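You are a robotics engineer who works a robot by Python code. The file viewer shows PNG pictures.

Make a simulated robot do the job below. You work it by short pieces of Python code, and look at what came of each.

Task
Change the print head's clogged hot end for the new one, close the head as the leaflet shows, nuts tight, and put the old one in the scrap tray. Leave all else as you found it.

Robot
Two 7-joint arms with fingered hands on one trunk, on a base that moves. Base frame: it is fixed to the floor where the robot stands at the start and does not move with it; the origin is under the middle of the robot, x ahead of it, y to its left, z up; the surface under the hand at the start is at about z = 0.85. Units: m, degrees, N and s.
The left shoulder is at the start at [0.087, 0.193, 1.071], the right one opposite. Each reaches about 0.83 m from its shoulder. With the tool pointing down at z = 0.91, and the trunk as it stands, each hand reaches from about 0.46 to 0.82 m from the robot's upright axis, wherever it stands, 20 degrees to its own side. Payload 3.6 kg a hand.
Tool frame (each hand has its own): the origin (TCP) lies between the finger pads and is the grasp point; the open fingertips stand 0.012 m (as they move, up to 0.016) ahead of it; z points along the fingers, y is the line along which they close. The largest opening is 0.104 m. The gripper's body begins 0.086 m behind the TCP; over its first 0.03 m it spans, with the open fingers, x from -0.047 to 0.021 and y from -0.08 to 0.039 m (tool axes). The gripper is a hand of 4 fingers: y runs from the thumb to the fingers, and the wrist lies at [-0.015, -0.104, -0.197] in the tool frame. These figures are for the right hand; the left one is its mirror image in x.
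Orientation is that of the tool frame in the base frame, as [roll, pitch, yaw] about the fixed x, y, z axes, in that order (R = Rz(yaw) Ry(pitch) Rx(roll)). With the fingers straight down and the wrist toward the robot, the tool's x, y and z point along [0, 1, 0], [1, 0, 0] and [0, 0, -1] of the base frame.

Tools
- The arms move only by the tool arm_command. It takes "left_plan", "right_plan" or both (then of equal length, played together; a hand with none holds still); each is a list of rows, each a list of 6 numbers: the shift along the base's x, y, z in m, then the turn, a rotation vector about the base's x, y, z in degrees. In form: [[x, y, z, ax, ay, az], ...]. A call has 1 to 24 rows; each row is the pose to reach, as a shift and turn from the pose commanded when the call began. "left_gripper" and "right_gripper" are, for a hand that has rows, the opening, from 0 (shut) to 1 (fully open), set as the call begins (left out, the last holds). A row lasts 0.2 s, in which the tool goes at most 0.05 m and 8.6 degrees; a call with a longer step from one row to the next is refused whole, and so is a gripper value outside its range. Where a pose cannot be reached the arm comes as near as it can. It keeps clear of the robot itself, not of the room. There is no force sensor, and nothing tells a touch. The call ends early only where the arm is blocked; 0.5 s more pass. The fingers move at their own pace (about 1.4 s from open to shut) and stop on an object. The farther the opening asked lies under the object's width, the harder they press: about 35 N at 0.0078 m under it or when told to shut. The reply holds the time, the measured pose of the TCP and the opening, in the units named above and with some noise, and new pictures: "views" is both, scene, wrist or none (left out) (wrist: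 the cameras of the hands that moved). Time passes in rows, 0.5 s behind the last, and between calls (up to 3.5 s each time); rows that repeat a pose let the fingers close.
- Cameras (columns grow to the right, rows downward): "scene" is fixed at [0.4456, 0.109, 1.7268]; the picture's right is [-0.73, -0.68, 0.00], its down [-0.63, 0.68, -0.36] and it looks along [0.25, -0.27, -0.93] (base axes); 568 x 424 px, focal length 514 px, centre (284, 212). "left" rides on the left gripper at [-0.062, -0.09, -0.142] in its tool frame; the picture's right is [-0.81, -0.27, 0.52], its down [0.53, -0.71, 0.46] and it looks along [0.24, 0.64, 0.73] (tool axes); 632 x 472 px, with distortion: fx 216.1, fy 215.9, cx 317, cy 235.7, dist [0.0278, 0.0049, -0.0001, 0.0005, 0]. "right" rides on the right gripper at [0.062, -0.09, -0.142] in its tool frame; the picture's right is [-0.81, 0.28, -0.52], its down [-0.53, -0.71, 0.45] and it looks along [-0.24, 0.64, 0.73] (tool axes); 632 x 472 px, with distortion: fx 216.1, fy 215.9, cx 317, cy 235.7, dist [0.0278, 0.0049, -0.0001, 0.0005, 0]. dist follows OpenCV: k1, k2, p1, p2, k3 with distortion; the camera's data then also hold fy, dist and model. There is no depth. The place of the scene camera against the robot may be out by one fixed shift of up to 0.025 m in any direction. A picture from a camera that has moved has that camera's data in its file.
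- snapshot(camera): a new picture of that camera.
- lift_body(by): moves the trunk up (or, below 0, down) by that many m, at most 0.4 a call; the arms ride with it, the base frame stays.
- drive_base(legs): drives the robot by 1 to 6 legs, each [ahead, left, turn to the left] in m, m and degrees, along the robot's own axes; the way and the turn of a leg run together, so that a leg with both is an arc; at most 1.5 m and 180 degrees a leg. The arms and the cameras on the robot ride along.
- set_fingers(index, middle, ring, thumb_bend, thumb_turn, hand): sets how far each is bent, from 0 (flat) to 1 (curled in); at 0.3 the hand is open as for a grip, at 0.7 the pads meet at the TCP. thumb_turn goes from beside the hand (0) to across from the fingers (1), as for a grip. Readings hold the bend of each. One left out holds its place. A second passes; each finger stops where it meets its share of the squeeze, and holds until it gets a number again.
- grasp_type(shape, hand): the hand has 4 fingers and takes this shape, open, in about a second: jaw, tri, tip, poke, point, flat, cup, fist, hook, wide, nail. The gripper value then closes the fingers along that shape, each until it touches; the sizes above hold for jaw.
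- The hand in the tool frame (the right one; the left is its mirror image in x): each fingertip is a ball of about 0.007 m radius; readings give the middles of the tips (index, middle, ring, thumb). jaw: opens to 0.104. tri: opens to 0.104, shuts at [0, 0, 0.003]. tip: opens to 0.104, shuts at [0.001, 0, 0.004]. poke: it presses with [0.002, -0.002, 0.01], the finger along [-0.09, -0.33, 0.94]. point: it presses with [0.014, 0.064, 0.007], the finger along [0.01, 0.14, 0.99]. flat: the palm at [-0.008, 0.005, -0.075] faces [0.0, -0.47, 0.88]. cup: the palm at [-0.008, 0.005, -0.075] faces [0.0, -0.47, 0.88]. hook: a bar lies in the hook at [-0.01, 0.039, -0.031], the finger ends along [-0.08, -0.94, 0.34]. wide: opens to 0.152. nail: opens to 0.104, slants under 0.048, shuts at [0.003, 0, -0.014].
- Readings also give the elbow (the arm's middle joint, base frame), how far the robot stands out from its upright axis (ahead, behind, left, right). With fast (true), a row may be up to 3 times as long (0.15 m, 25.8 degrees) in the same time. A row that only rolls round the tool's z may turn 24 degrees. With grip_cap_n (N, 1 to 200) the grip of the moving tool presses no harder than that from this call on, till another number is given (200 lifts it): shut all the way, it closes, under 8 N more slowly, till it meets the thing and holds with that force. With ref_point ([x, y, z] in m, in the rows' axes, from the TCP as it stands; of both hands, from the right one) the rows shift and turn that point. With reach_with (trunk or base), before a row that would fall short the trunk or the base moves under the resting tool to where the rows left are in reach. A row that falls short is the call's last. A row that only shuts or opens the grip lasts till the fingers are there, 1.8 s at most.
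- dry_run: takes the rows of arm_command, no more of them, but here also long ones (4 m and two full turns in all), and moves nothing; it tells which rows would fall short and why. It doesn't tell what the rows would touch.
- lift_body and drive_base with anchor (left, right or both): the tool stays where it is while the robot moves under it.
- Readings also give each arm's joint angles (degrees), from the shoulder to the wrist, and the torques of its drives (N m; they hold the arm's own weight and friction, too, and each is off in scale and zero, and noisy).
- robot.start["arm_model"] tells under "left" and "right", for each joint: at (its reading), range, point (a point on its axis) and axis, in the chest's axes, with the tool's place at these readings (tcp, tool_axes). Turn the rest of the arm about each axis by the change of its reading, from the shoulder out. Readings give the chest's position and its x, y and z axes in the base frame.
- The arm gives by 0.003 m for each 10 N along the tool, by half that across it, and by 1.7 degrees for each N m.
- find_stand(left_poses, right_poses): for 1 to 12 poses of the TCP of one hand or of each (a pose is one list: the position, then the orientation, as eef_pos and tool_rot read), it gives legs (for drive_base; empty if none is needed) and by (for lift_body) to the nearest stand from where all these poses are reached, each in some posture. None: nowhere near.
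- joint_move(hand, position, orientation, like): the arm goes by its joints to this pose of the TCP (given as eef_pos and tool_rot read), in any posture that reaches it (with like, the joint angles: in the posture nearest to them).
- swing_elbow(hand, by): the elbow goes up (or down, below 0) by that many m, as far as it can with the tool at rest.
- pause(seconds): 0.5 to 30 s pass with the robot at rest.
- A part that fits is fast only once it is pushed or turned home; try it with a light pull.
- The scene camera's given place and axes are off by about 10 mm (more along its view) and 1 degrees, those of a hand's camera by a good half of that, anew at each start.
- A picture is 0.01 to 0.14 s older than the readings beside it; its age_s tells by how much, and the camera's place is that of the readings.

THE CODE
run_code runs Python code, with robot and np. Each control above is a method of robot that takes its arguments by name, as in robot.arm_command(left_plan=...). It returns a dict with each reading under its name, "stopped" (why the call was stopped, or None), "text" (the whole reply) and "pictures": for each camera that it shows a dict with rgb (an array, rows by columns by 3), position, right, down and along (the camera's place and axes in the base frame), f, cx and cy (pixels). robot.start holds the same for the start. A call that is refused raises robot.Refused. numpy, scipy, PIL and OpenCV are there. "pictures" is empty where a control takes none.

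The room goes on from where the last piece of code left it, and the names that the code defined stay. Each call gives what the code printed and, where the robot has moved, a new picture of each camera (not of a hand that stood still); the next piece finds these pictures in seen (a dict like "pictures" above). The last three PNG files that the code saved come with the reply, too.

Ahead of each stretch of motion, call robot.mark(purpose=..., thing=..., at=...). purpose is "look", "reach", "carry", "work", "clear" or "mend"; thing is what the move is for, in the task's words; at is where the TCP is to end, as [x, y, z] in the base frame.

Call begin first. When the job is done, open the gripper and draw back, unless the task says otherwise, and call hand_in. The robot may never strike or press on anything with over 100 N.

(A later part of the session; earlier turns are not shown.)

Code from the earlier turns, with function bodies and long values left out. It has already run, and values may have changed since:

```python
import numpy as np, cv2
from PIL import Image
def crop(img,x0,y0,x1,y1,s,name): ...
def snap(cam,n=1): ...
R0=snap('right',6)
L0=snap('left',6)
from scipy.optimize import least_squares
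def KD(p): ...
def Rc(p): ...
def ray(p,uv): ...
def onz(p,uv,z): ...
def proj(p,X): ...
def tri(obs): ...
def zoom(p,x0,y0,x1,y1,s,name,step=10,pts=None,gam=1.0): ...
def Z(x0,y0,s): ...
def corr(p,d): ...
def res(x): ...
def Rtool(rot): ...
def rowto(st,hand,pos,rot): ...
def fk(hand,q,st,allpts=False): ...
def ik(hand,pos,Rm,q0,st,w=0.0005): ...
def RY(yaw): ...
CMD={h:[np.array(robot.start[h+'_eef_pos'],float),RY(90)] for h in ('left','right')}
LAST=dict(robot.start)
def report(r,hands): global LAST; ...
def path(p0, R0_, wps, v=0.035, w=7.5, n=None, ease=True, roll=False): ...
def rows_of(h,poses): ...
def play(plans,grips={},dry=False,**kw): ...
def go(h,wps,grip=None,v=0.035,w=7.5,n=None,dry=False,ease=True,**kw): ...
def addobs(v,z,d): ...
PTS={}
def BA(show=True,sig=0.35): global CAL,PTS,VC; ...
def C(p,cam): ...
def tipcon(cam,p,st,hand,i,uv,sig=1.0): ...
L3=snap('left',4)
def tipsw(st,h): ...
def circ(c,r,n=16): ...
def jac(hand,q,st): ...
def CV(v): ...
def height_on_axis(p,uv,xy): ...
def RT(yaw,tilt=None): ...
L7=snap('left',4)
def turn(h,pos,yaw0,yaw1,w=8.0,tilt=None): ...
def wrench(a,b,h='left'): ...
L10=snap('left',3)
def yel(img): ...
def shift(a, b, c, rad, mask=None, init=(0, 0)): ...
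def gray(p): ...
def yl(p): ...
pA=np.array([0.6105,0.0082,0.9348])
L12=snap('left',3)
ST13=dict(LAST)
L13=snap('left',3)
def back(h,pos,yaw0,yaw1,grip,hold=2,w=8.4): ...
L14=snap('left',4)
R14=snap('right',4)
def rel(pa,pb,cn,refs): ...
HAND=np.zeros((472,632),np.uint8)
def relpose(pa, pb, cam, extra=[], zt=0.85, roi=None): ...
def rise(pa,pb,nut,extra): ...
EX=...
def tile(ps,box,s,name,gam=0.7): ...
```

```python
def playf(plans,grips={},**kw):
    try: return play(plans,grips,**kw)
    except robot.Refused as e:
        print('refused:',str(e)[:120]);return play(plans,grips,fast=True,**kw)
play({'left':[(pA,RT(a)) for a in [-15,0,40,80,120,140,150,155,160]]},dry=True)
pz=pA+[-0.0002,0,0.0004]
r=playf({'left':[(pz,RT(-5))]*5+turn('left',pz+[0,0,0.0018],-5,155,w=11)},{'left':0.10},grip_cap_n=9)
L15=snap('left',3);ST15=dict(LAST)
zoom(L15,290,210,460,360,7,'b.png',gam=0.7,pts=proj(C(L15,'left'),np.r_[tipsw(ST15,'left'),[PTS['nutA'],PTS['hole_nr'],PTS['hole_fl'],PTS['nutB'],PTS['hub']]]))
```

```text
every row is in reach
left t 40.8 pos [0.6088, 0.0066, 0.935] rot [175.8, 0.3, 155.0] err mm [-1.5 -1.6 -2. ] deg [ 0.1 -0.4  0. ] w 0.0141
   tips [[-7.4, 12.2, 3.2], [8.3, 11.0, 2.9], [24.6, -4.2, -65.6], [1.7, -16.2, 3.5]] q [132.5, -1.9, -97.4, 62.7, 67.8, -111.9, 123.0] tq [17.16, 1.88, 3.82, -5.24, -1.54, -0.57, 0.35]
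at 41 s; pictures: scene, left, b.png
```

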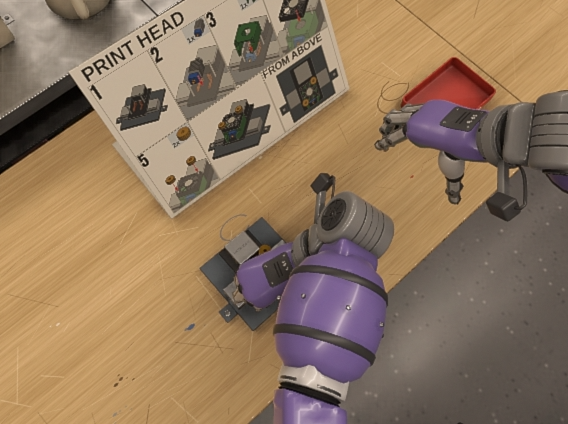

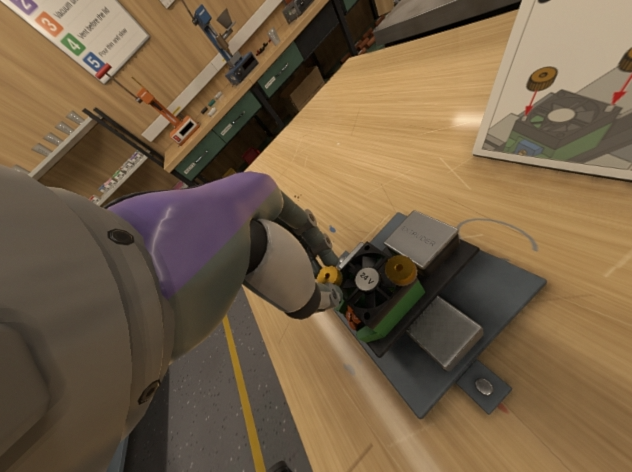

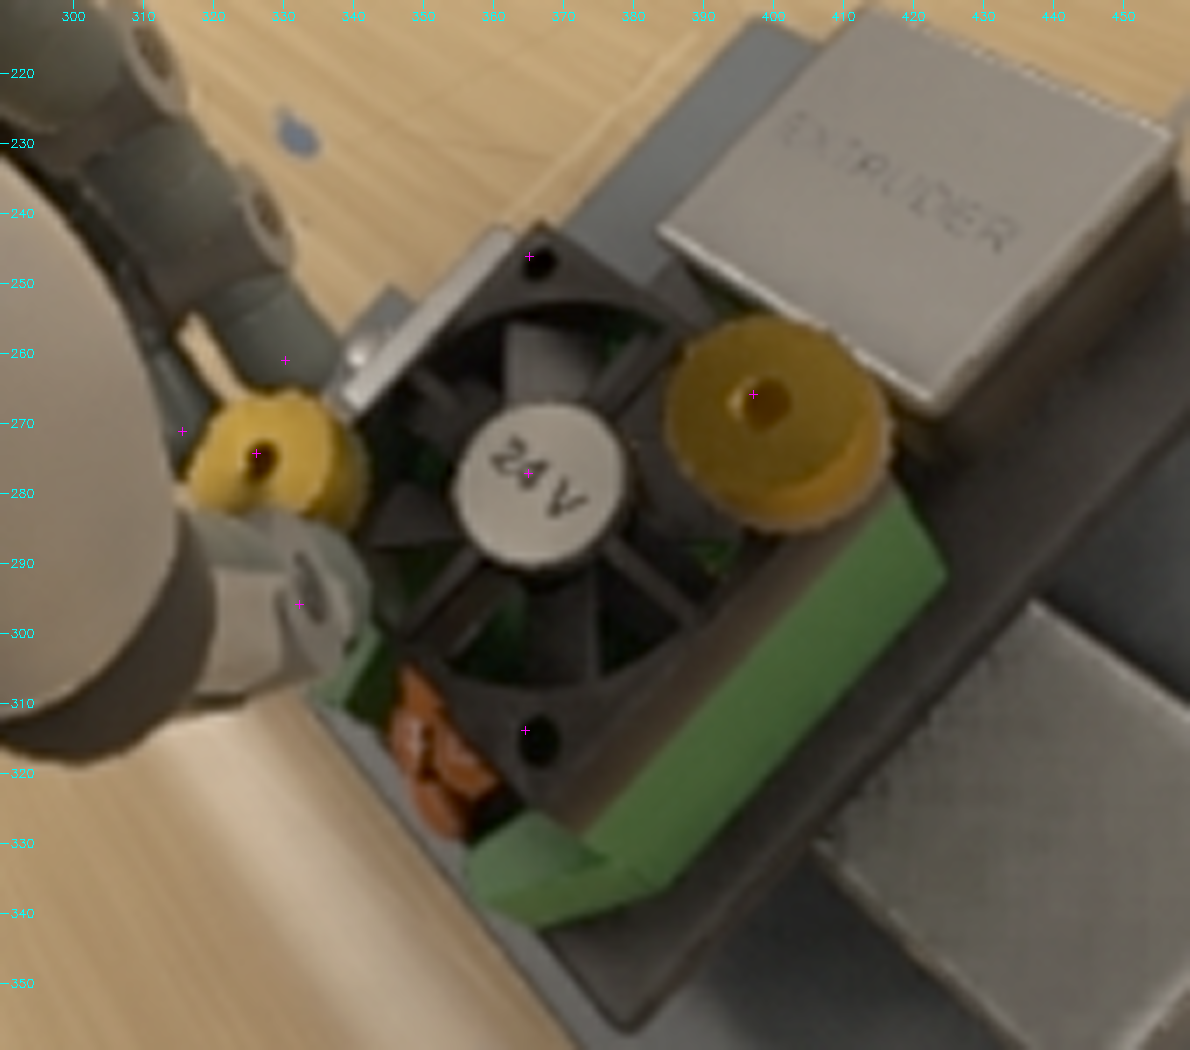

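```python
def back(h,pos,yaw0,yaw1,grip,hold=2,w=18):
    ps=[tuple(CMD[h])]*hold+turn(h,pos,yaw0,yaw1,w=w)
    return playf({h:ps},{h:grip})
r=back('left',pA+[-0.0002,0,0.0006],155,-5,0.29)
L16=snap('left',4);ST16=dict(LAST)
rise(L7,L16,'nutA',EX)
```

```text
left t 44.5 pos [0.6086, 0.0089, 0.9343] rot [176.0, 0.3, -5.3] err mm [-1.7  0.7 -1.1] deg [ 0.   0.3 -0.3] w 0.0303
   tips [[-7.5, 22.1, 3.7], [9.9, 21.5, 3.4], [25.2, -7.8, -54.7], [0.3, -22.9, 3.9]] q [121.3, 19.1, -77.7, 55.6, 117.4, -77.6, -60.7] tq [19.04, -0.98, 4.97, -1.55, 0.48, 0.46, 0.21]
n 48 med 0.089 [ 0.19  0.83 -0.75  0.08 -0.16  0.09]
outline [-0.2  -0.23] rise mm 0.4 side px 0.06 0.29
hole [-0.23 -0.37] rise mm 0.53 side px 0.16 0.17
at 44 s; pictures: scene, left
```

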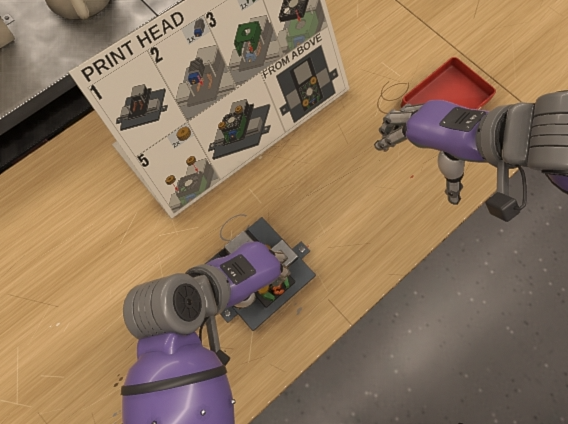

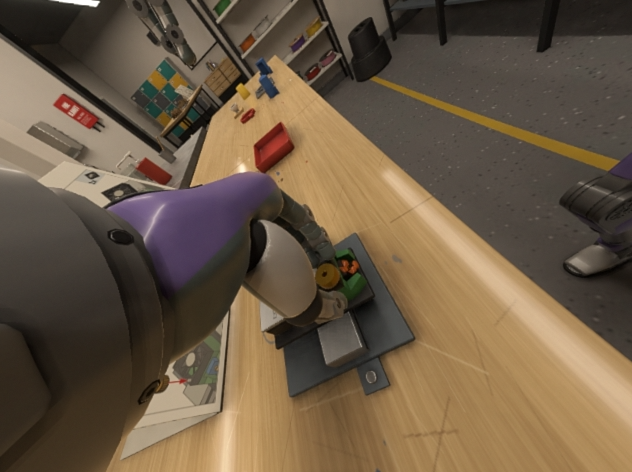

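```python
def rise(pa,pb,nut,extra,quiet=False):
    A_,B_=relpose(pa,pb,'left',extra)
    X=PTS[nut]-[0,0,0.004];ua=proj(A_,X)[0];ub=proj(B_,X)[0];g=proj(B_,X+[0,0,0.001])[0]-ub;out=[]
    for nm,fn,c,rad in (('outline',yl,ua,13),('hole',gray,proj(A_,PTS[nut])[0],5)):
        best=None
        for k in (0,1.5,3):
            s,q=shift(fn(pa),fn(pb),c,rad,init=ub-ua+k*g)
            if best is None or q<best[1]:best=(s,q)
        s,q=best;e=s-(ub-ua);print('  ',nm,'rise mm',round(e@g/(g@g),2),'side px',round(float(g[0]*e[1]-g[1]*e[0])/np.linalg.norm(g),2),round(q,2));out.append(e@g/(g@g))
    return out
EX2=[(PTS[k],6) for k in ('plate_nr','plate_fr','car_nr','screwR','blkR_nr','blkR_fr','hole_nr','hole_fl','ext_fr')]+[(PTS['hub'],10)]
def brief(r,h='left'): pass
pz=pA+[0.0002,0.0002,0.0006]
r=playf({'left':[(pz,RT(-5))]*4+turn('left',pz+[0,0,0.0025],-5,155,w=12)},{'left':0.10},grip_cap_n=9)
Lx=snap('left',3);rise(L15,Lx,'nutA',EX2)
tile([L15,Lx],(305,245,375,315),9,'a.png')
```

```text
left t 49.4 pos [0.6103, 0.0077, 0.9367] rot [175.7, 0.4, 155.0] err mm [-0.4 -0.7 -1.2] deg [ 0.1 -0.5  0. ] w 0.0133
   tips [[-8.6, 11.6, 2.6], [9.2, 12.5, 3.6], [24.3, -4.7, -65.7], [2.0, -16.2, 2.8]] q [134.4, -2.7, -100.9, 61.8, 71.4, -109.9, 123.3] tq [17.54, 3.69, 3.08, -5.59, -1.88, -0.72, 0.36]
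n 40 med 0.143 [ 1.43 -0.29 -0.76 -0.1  -0.15  0.04]
   outline rise mm 0.56 side px 0.23 0.28
   hole rise mm 0.28 side px -0.01 0.16
at 49 s; pictures: scene, left, a.png
```

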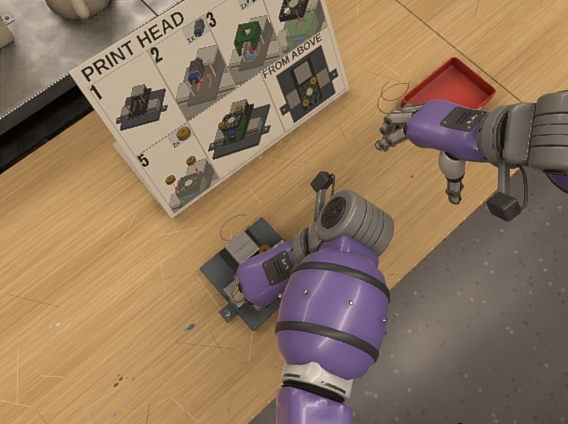

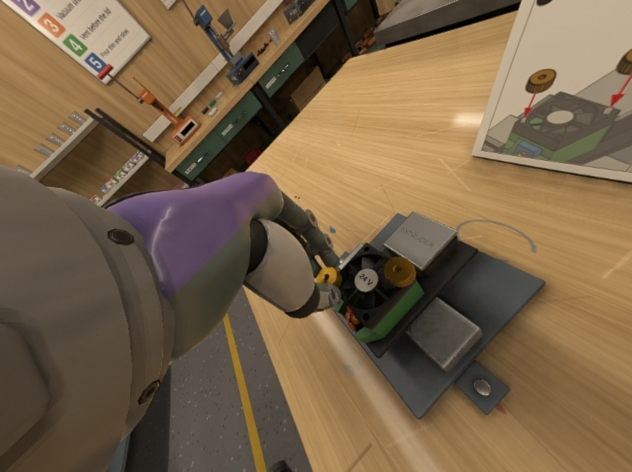

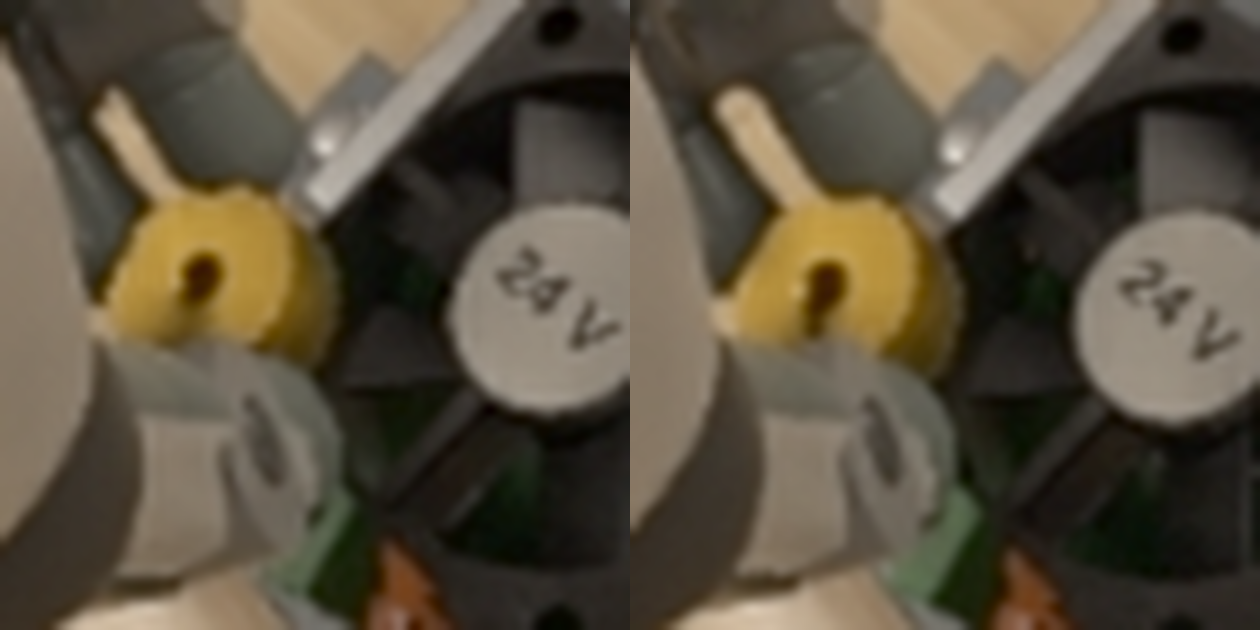

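```python
VERB=False
def report(r,hands):
    global LAST
    LAST=r
    if r.get('stopped'): print('STOPPED',r['stopped'])
    for h in hands:
        e=(np.array(r[h+'_eef_pos'])-CMD[h][0])*1000
        er=np.degrees((Rtool(r[h+'_tool_rot'])*CMD[h][1].inv()).as_rotvec())
        print(h,'t',r['clock'],'pos',r[h+'_eef_pos'],'rot',r[h+'_tool_rot'],'err mm',np.round(e,1),'deg',np.round(er,1),'w',r[h+'_grip_width'])
        print('   tips',np.round(np.array(r[h+'_fingertips'])*1000,1).tolist(),'tq',r[h+'_joint torques'],*(['q',r[h+'_joint angles']] if VERB else []))
def bad(r,h='left'):
    return r.get('stopped') or np.linalg.norm(np.array(r[h+'_eef_pos'])-CMD[h][0])>0.0045
nstroke=3;prev=0.42;ENDS=[Lx]
for i in range(3):
    pz=pz+[0,0,0.0003]
    r=back('left',pz,155,-12,0.29)
    if bad(r):break
    r=playf({'left':[(pz,RT(-12))]*4+turn('left',pz+[0,0,0.0025],-12,155,w=12)},{'left':0.10},grip_cap_n=9);nstroke+=1
    Lx=snap('left',3);ENDS.append(Lx);z=np.mean(rise(L15,Lx,'nutA',EX2))
    if bad(r) or z-prev>0.9 or r['left_grip_width']<0.011: break
    prev=z
tile([L15]+ENDS,(305,245,375,315),7,'a.png');print(nstroke)
```

```text
left t 53.2 pos [0.6106, 0.0083, 0.9343] rot [175.5, 0.1, -12.0] err mm [-0.1 -0.1 -1.4] deg [-0.5  0.2  0. ] w 0.0301
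   tips [[-9.0, 21.9, 3.3], [8.9, 21.4, 3.5], [24.8, -6.5, -55.2], [-0.6, -22.4, 2.6]] tq [19.09, -0.8, 4.51, -2.22, 0.57, 0.11, 0.24]
left t 58.0 pos [0.6112, 0.006, 0.9362] rot [175.8, 0.5, 154.4] err mm [ 0.5 -2.4 -2. ] deg [-0.  -0.5 -0.6] w 0.0135
   tips [[-9.2, 12.6, 3.7], [9.1, 13.3, 1.7], [25.3, -3.7, -65.9], [0.5, -14.7, 3.1]] tq [18.42, 3.68, 3.28, -5.62, -1.81, -0.71, 0.37]
n 41 med 0.137 [-0.06  0.32  0.23  0.06  0.07  0.  ]
   outline rise mm 0.88 side px 0.65 0.34
   hole rise mm 0.59 side px 0.01 0.14
left t 61.9 pos [0.6107, 0.0088, 0.9349] rot [175.8, 0.0, -12.1] err mm [ 0.   0.4 -1.1] deg [-0.2  0.  -0.1] w 0.0319
   tips [[-8.9, 22.1, 4.1], [9.1, 21.5, 2.6], [24.2, -6.9, -55.6], [-1.0, -22.6, 3.4]] tq [19.22, -1.18, 4.75, -1.79, 0.5, 0.37, 0.2]
left t 67.3 pos [0.6108, 0.0071, 0.9389] rot [175.4, 0.5, 155.0] err mm [ 0.1 -1.3  0.4] deg [ 0.3 -0.7  0. ] w 0.0154
   tips [[-8.0, 11.4, 3.4], [9.1, 11.9, 3.4], [25.1, -3.8, -65.4], [-1.3, -16.7, 1.9]] tq [16.32, 2.87, 2.91, -5.74, -1.18, -0.57, 0.24]
n 39 med 0.225 [ 0.92 -0.13 -0.58  0.03 -0.05 -0.14]
   outline rise mm 1.6 side px 0.69 0.51
   hole rise mm 0.82 side px -0.16 0.42
left t 71.4 pos [0.6103, 0.0079, 0.9345] rot [175.8, 0.2, -12.1] err mm [-0.4 -0.5 -1.8] deg [-0.2  0.2 -0.1] w 0.0302
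   tips [[-8.1, 23.2, 4.4], [9.1, 23.0, 4.2], [25.4, -6.9, -56.0], [-0.6, -22.9, 3.0]] tq [17.55, -0.56, 4.78, -2.44, 0.7, 0.13, 0.21]
left t 76.5 pos [0.6104, 0.0068, 0.9378] rot [176.0, 0.3, 155.3] err mm [-0.3 -1.6 -1. ] deg [-0.1 -0.3  0.3] w 0.0141
   tips [[-8.2, 10.5, 3.8], [8.9, 12.2, 3.6], [25.3, -3.6, -66.3], [1.4, -15.9, 3.7]] tq [18.15, 2.67, 3.04, -6.37, -1.73, -0.82, 0.36]
n 40 med 0.215 [ 0.93 -0.34 -0.02  0.01 -0.02  0.  ]
   outline rise mm 1.4 side px 0.36 0.28
   hole rise mm 1.13 side px -0.09 0.15
6
at 76 s; pictures: scene, a.png
```

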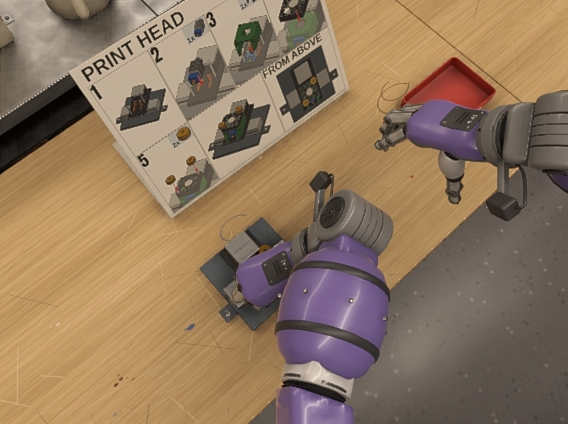

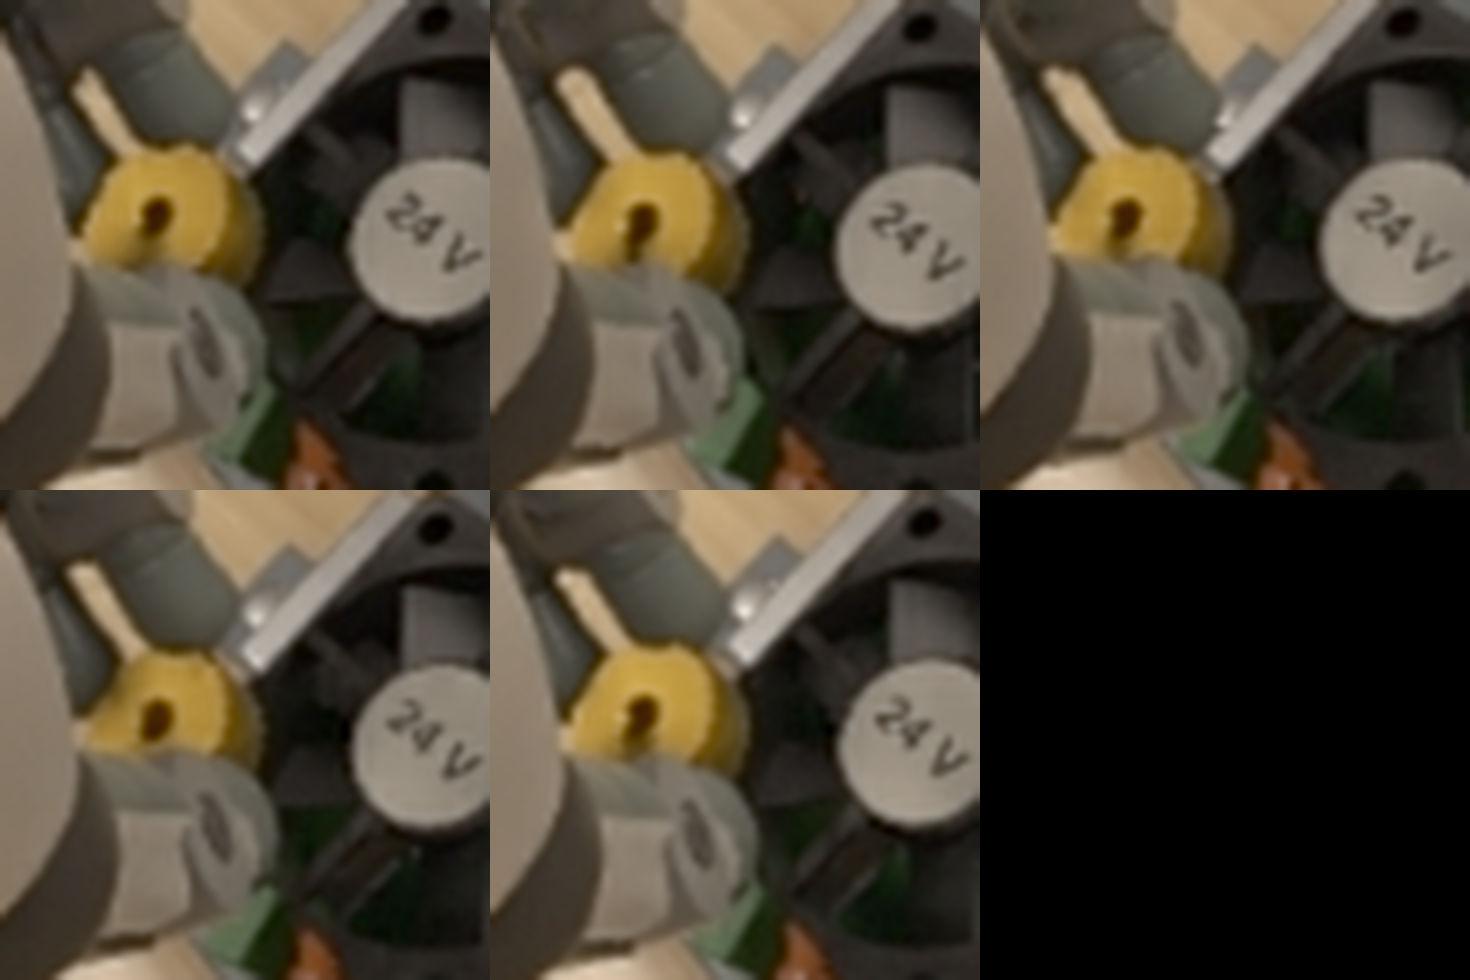

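```python
prev=1.13;ENDS=[Lx]
for i in range(3):
    pz=pz+[0,0,0.00025]
    r=back('left',pz,155,-12,0.29)
    if bad(r):break
    r=playf({'left':[(pz,RT(-12))]*4+turn('left',pz+[0,0,0.002],-12,155,w=12)},{'left':0.10},grip_cap_n=9);nstroke+=1
    Lx=snap('left',3);ENDS.append(Lx);zz=rise(L15,Lx,'nutA',EX2);z=zz[1]
    if bad(r) or z-prev>0.7 or z<prev-0.1 or r['left_grip_width']<0.011: break
    prev=z
tile([L15]+ENDS,(305,245,375,315),7,'a.png');print(nstroke)
```

```text
left t 80.6 pos [0.6105, 0.0082, 0.9366] rot [175.9, 0.1, -12.1] err mm [-0.2 -0.2  0.1] deg [-0.1  0.1 -0.1] w 0.0304
   tips [[-7.9, 21.8, 3.8], [9.6, 22.4, 3.7], [24.8, -6.5, -56.6], [-0.2, -23.4, 2.9]] tq [19.08, -0.76, 4.61, -1.66, 0.69, 0.16, 0.2]
left t 85.6 pos [0.6107, 0.007, 0.9369] rot [175.8, 0.5, 154.8] err mm [ 0.  -1.4 -1.6] deg [-0.  -0.5 -0.2] w 0.015
   tips [[-8.0, 11.9, 2.8], [9.0, 12.7, 3.1], [26.0, -3.9, -65.5], [0.5, -15.2, 2.6]] tq [18.62, 2.36, 4.34, -4.81, -2.09, -0.38, 0.48]
n 41 med 0.108 [ 0.92  1.2  -1.1   0.09  0.03  0.01]
   outline rise mm 1.48 side px 0.22 0.18
   hole rise mm 1.45 side px 0.06 0.09
left t 89.7 pos [0.6102, 0.0089, 0.9357] rot [175.9, 0.0, -12.1] err mm [-0.5  0.5 -1.1] deg [-0.1  0.  -0.1] w 0.031
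   tips [[-8.2, 21.7, 4.7], [9.5, 20.9, 3.8], [25.0, -6.7, -54.8], [0.4, -23.6, 3.4]] tq [18.86, -0.74, 4.91, -1.46, 0.73, 0.2, 0.2]
left t 94.6 pos [0.6093, 0.0074, 0.9378] rot [176.0, 0.5, 155.1] err mm [-1.4 -1.  -1. ] deg [-0.2 -0.5  0.1] w 0.0161
   tips [[-8.9, 11.4, 2.6], [8.4, 11.9, 3.2], [25.6, -3.9, -66.0], [0.5, -15.5, 2.2]] tq [18.33, 1.94, 3.87, -5.13, -2.02, -0.59, 0.36]
n 41 med 0.16 [ 0.84  0.82  0.53 -0.08  0.06 -0.01]
   outline rise mm 1.71 side px 0.36 0.25
   hole rise mm 1.67 side px 0.17 0.1
left t 98.7 pos [0.6101, 0.0092, 0.936] rot [176.0, 0.0, -12.2] err mm [-0.6  0.8 -1. ] deg [-0.   0.  -0.2] w 0.0295
   tips [[-7.8, 22.0, 3.9], [8.0, 22.7, 3.9], [24.9, -7.7, -54.7], [-0.5, -23.4, 2.9]] tq [18.65, -0.5, 4.54, -2.09, 0.53, 0.12, 0.18]
left t 103.8 pos [0.6112, 0.0066, 0.9371] rot [176.2, 0.0, 155.0] err mm [ 0.5 -1.8 -1.9] deg [-0.2  0.1 -0. ] w 0.0128
   tips [[-7.8, 11.3, 4.7], [9.0, 12.2, 2.4], [25.4, -5.0, -67.3], [0.5, -15.7, 3.6]] tq [18.05, 1.71, 4.01, -4.64, -1.2, -1.45, 0.12]
n 35 med 0.177 [ 1.59  0.74 -0.84  0.06  0.1  -0.03]
   outline rise mm 2.23 side px 0.11 0.27
   hole rise mm 2.18 side px -0.27 0.12
9
at 104 s; pictures: scene, a.png
```

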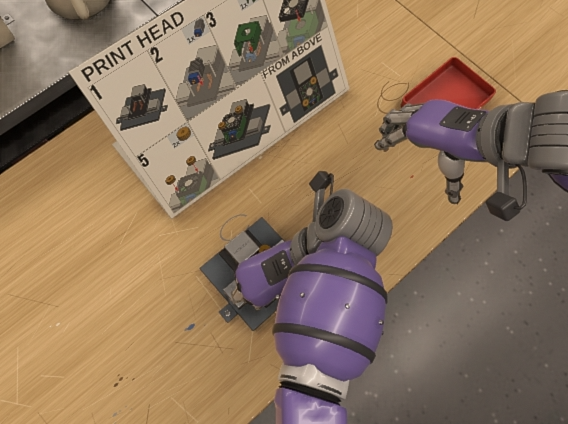

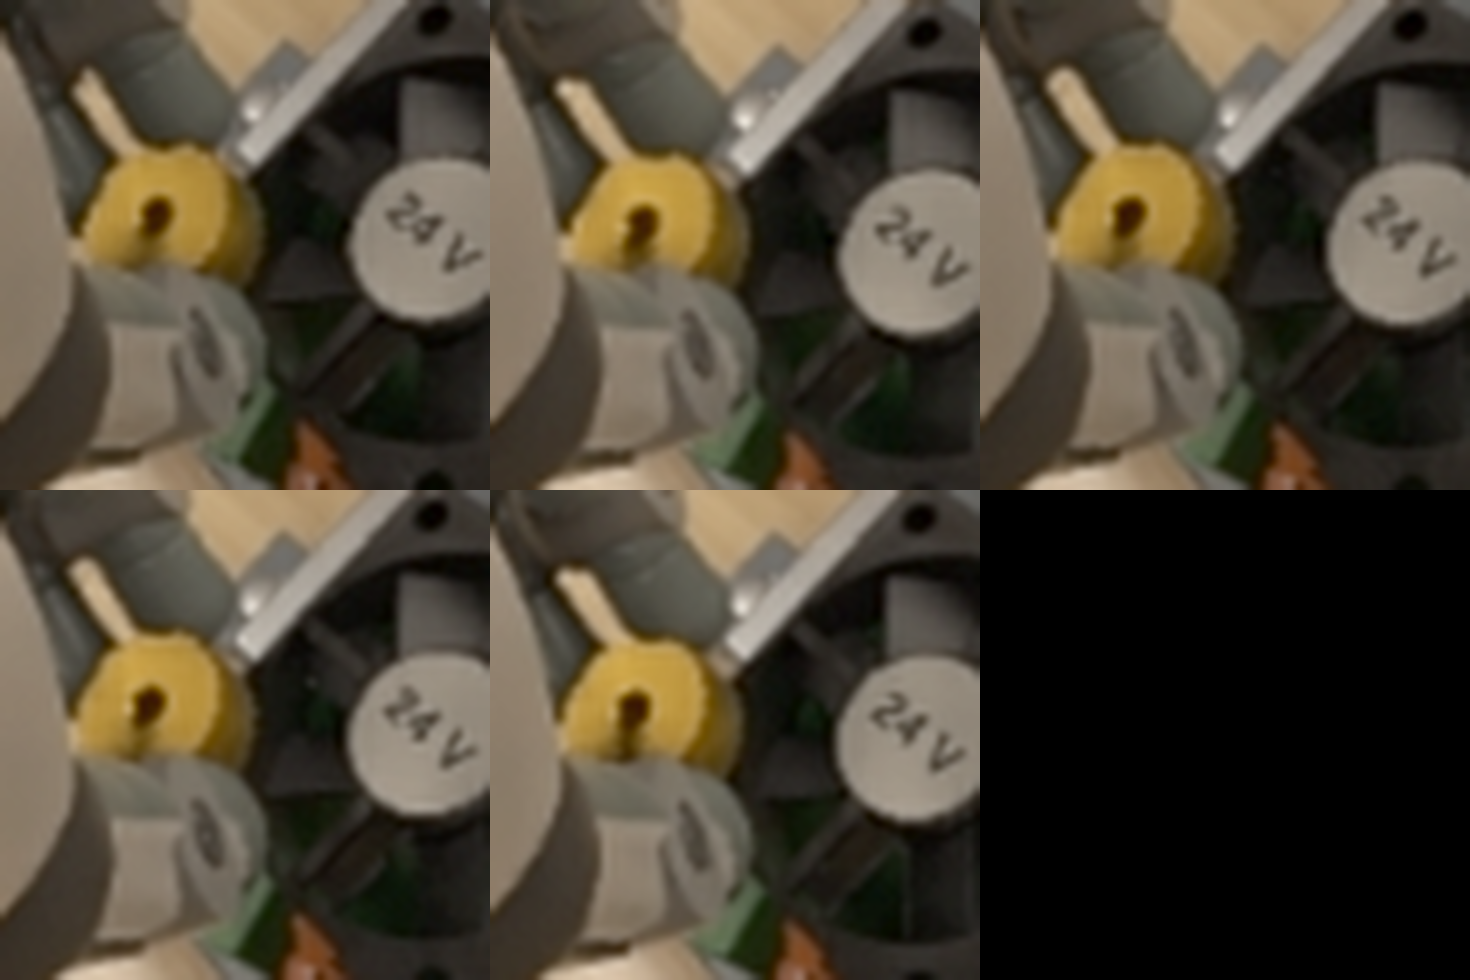

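```python
def ustroke(pz,y0,y1,pull=0.003,w=12):
    ps=turn('left',pz+[0,0,0.001],y0,y1,w=w)
    ps[-2]=(ps[-2][0]+[0,0,(pull-0.001)*0.5],ps[-2][1]);ps[-1]=(pz+[0,0,pull],ps[-1][1])
    return playf({'left':[(pz,RT(y0))]*4+ps},{'left':0.10},grip_cap_n=9)
prev=2.1;ENDS=[Lx]
for i in range(2):
    pz=pz+[0,0,0.00035]
    r=back('left',pz,155,-12,0.29)
    if bad(r):break
    r=ustroke(pz,-12,155,0.0035);nstroke+=1
    Lx=snap('left',3);ENDS.append(Lx);zz=rise(L15,Lx,'nutA',EX2);z=zz[1]
    if bad(r) or z-prev>0.7 or z<prev-0.2 or r['left_grip_width']<0.011: break
    prev=z
tile([L15]+ENDS,(305,245,375,315),7,'a.png');print(nstroke)
```

```text
left t 107.7 pos [0.6108, 0.0088, 0.9348] rot [175.6, -0.1, -12.1] err mm [ 0.1  0.4 -2.6] deg [-0.4 -0.  -0.1] w 0.0319
   tips [[-8.4, 21.8, 4.0], [9.4, 21.0, 2.6], [25.0, -7.4, -56.1], [0.3, -23.3, 3.8]] tq [18.95, -0.94, 4.82, -1.73, 0.59, 0.27, 0.22]
left t 113.0 pos [0.6093, 0.0093, 0.9402] rot [176.0, 0.1, 155.3] err mm [-1.4  0.9 -0.7] deg [-0.  -0.1  0.3] w 0.015
   tips [[-8.8, 12.4, 3.9], [8.4, 12.3, 4.1], [24.8, -3.8, -66.3], [0.2, -13.5, 2.2]] tq [16.77, -0.18, 4.36, -4.51, -0.54, -0.49, 0.18]
n 41 med 0.174 [ 0.04 -0.8   0.42 -0.03 -0.01 -0.05]
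   outline rise mm 10.48 side px 2.1 0.43
   hole rise mm -3.84 side px 3.87 0.79
10
at 113 s; pictures: scene, a.png
```

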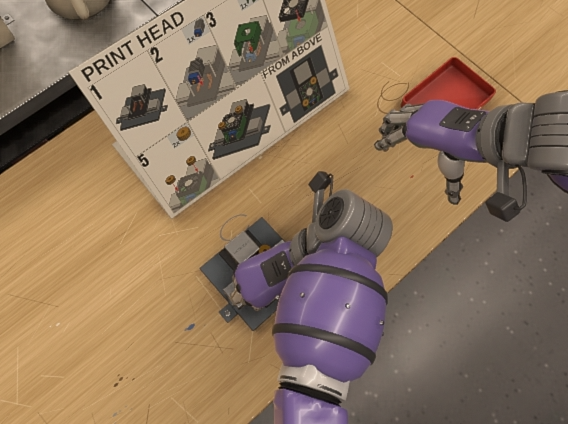

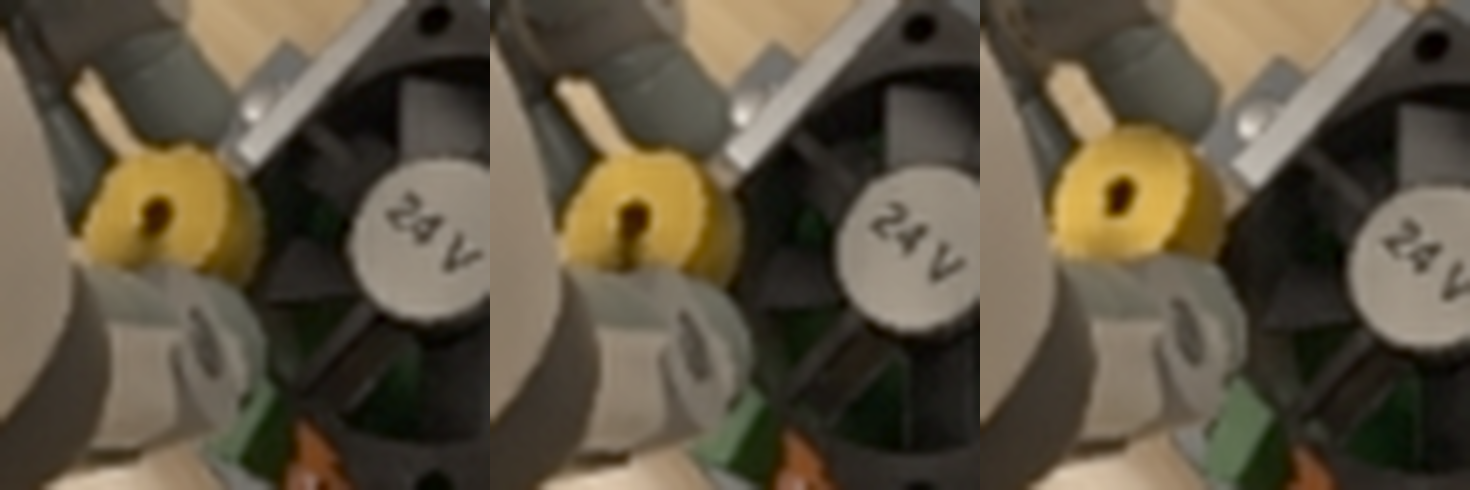

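```python
LA_free=Lx
robot.mark(purpose='carry',thing='near nut',at=[0.55,0.125,0.862])
r=go('left',[([0.610,0.009,0.962],RT(150)),([0.575,0.085,0.95],RT(105)),([0.55,0.125,0.89],RT(70))],v=0.03,w=8.2)
L17=snap('left',4);ST17=dict(LAST);R17=snap('right',4);S17=snap('scene',4)
zoom(L17,0,0,632,472,2.2,'c.png',step=50)
zoom(L17,300,240,360,305,15,'a.png',gam=0.7)
zoom(R17,0,100,200,240,7,'b.png',gam=0.7)
```

```text
left t 115.9 pos [0.55, 0.1254, 0.8895] rot [176.0, 0.0, 70.0] err mm [ 0.   0.4 -0.5] deg [-0. -0. -0.] w 0.0145
   tips [[-8.8, 12.4, 3.9], [8.2, 11.8, 4.8], [24.8, -3.8, -66.3], [-0.4, -15.0, 2.0]] tq [12.65, -1.79, 6.72, -3.46, -0.43, 0.46, 0.29]
at 116 s; pictures: scene, left, c.png, a.png, b.png
```

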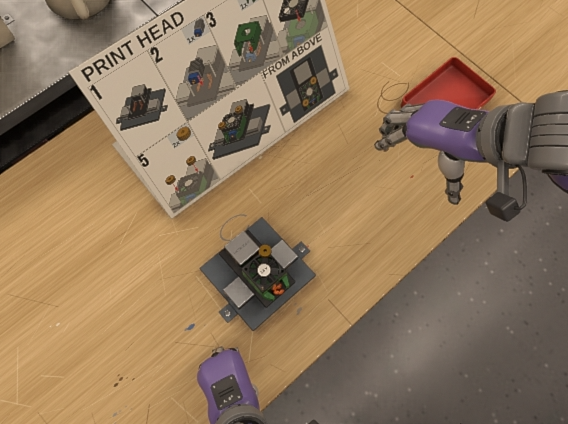

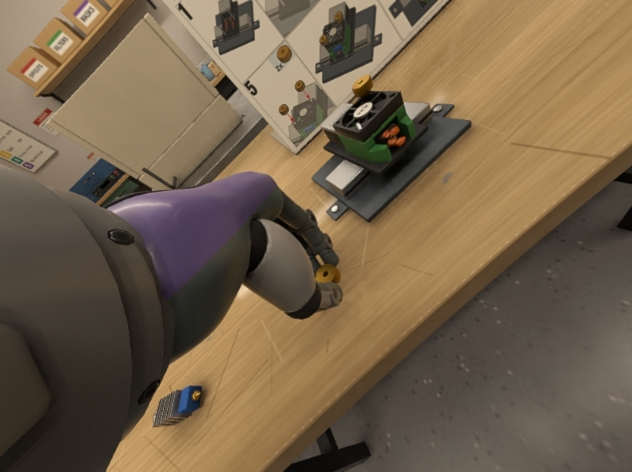

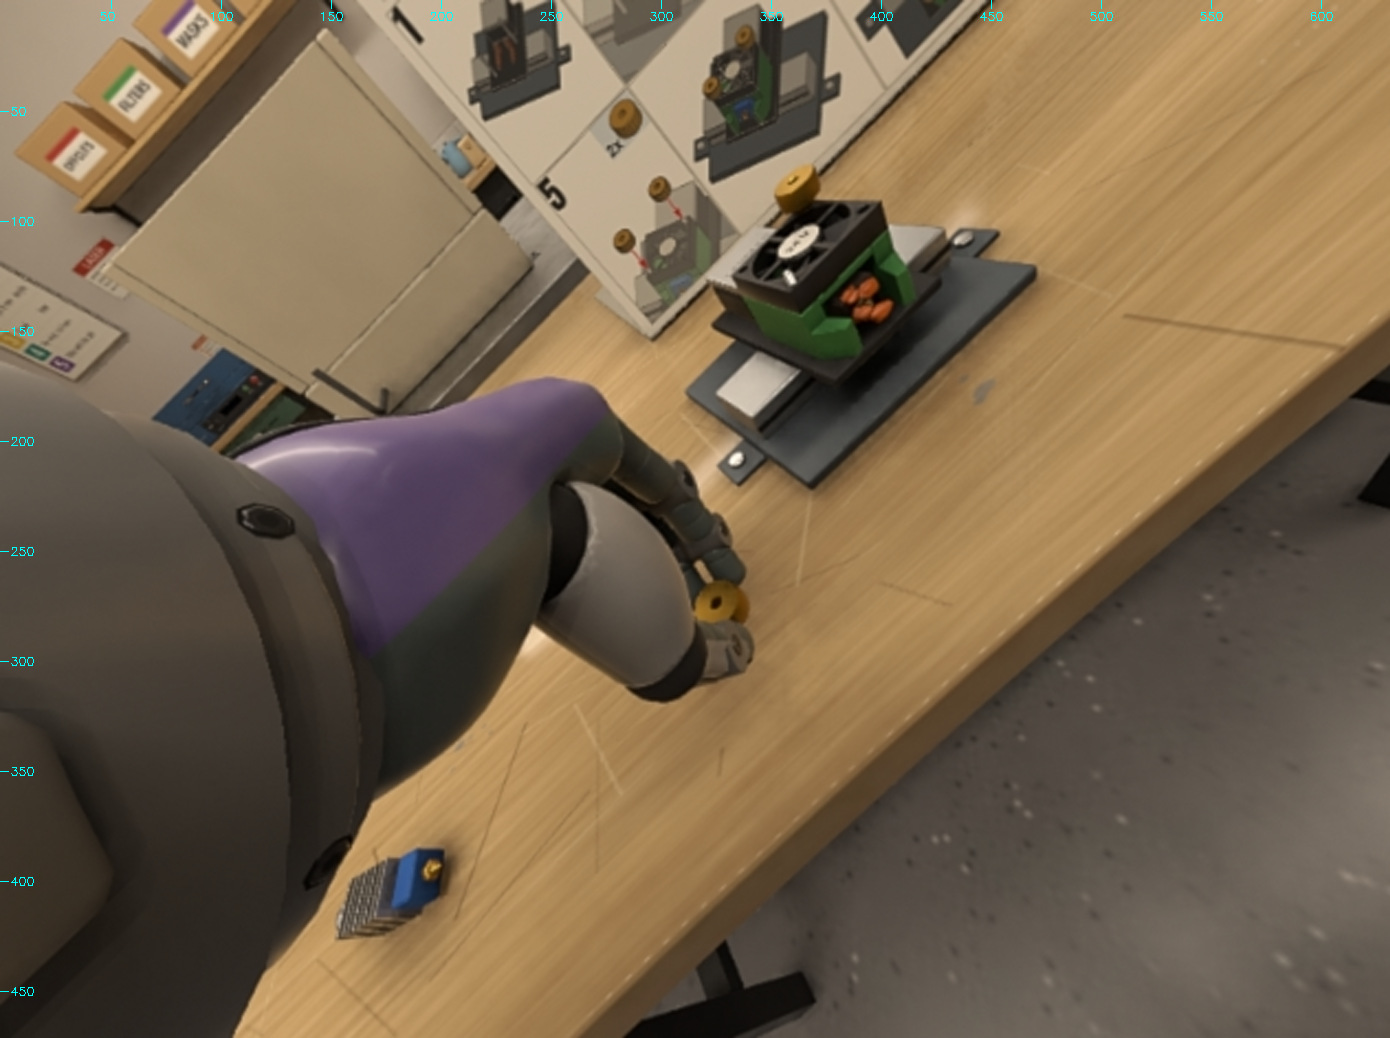

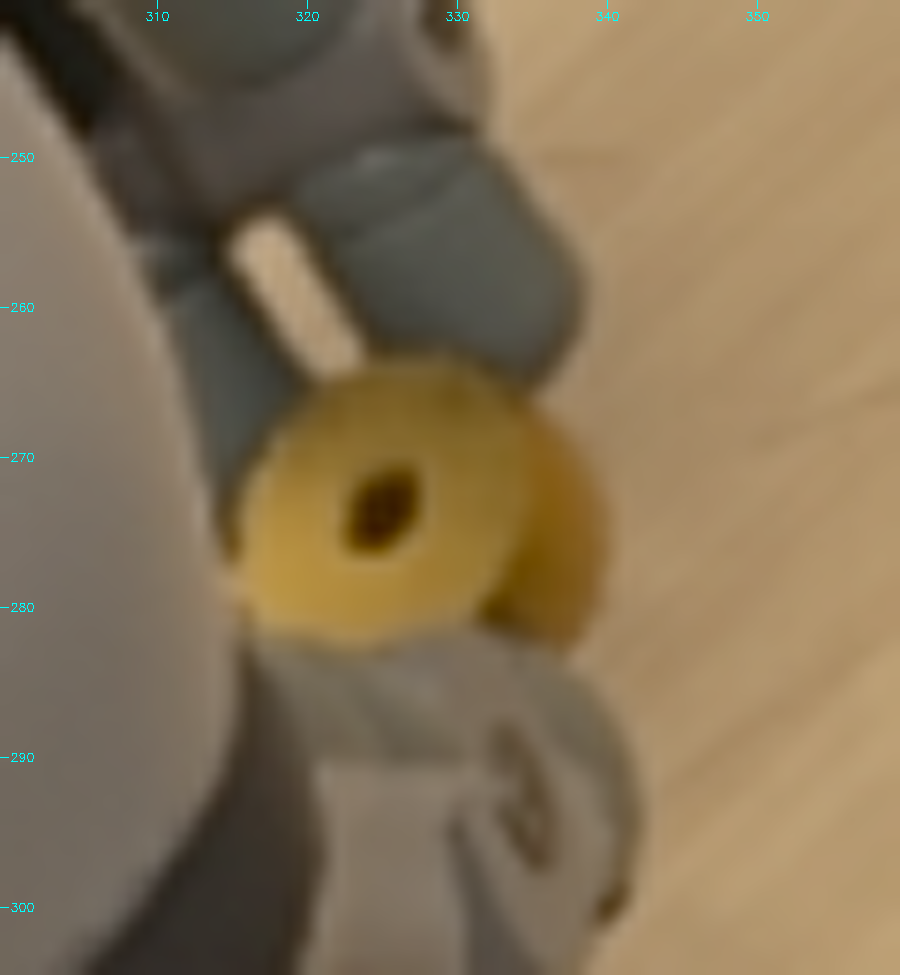

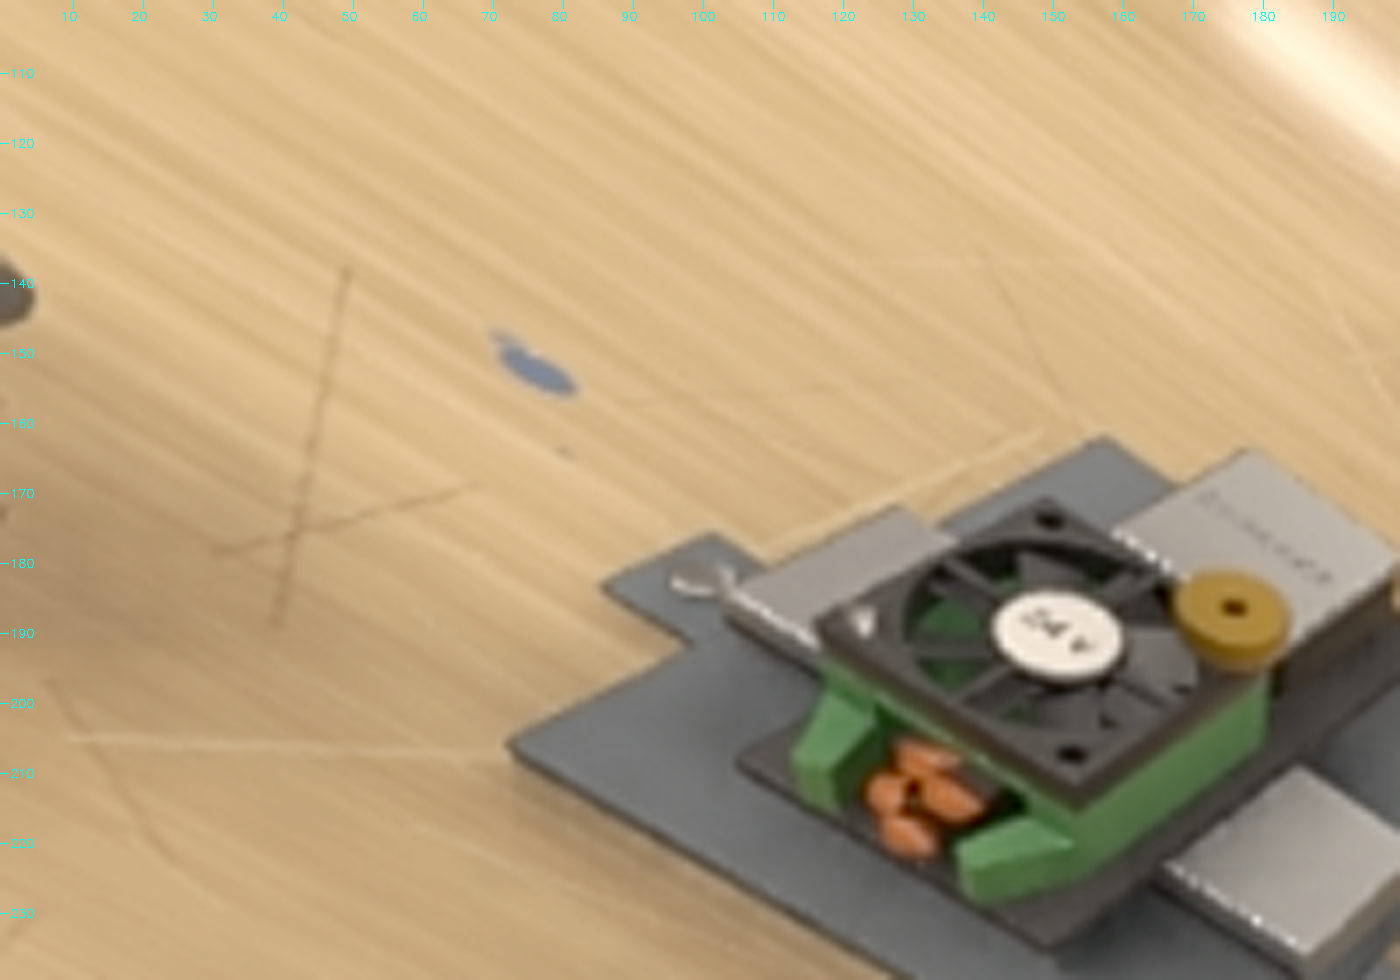

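```python
zoom(L17,305,65,480,230,7,'a.png',gam=0.7)
zoom(L17,140,370,220,440,14,'b.png',gam=0.8)
zoom(L0,340,200,500,290,8,'c.png',gam=0.8)
```

```text
at 116 s; pictures: a.png, b.png, c.png
```

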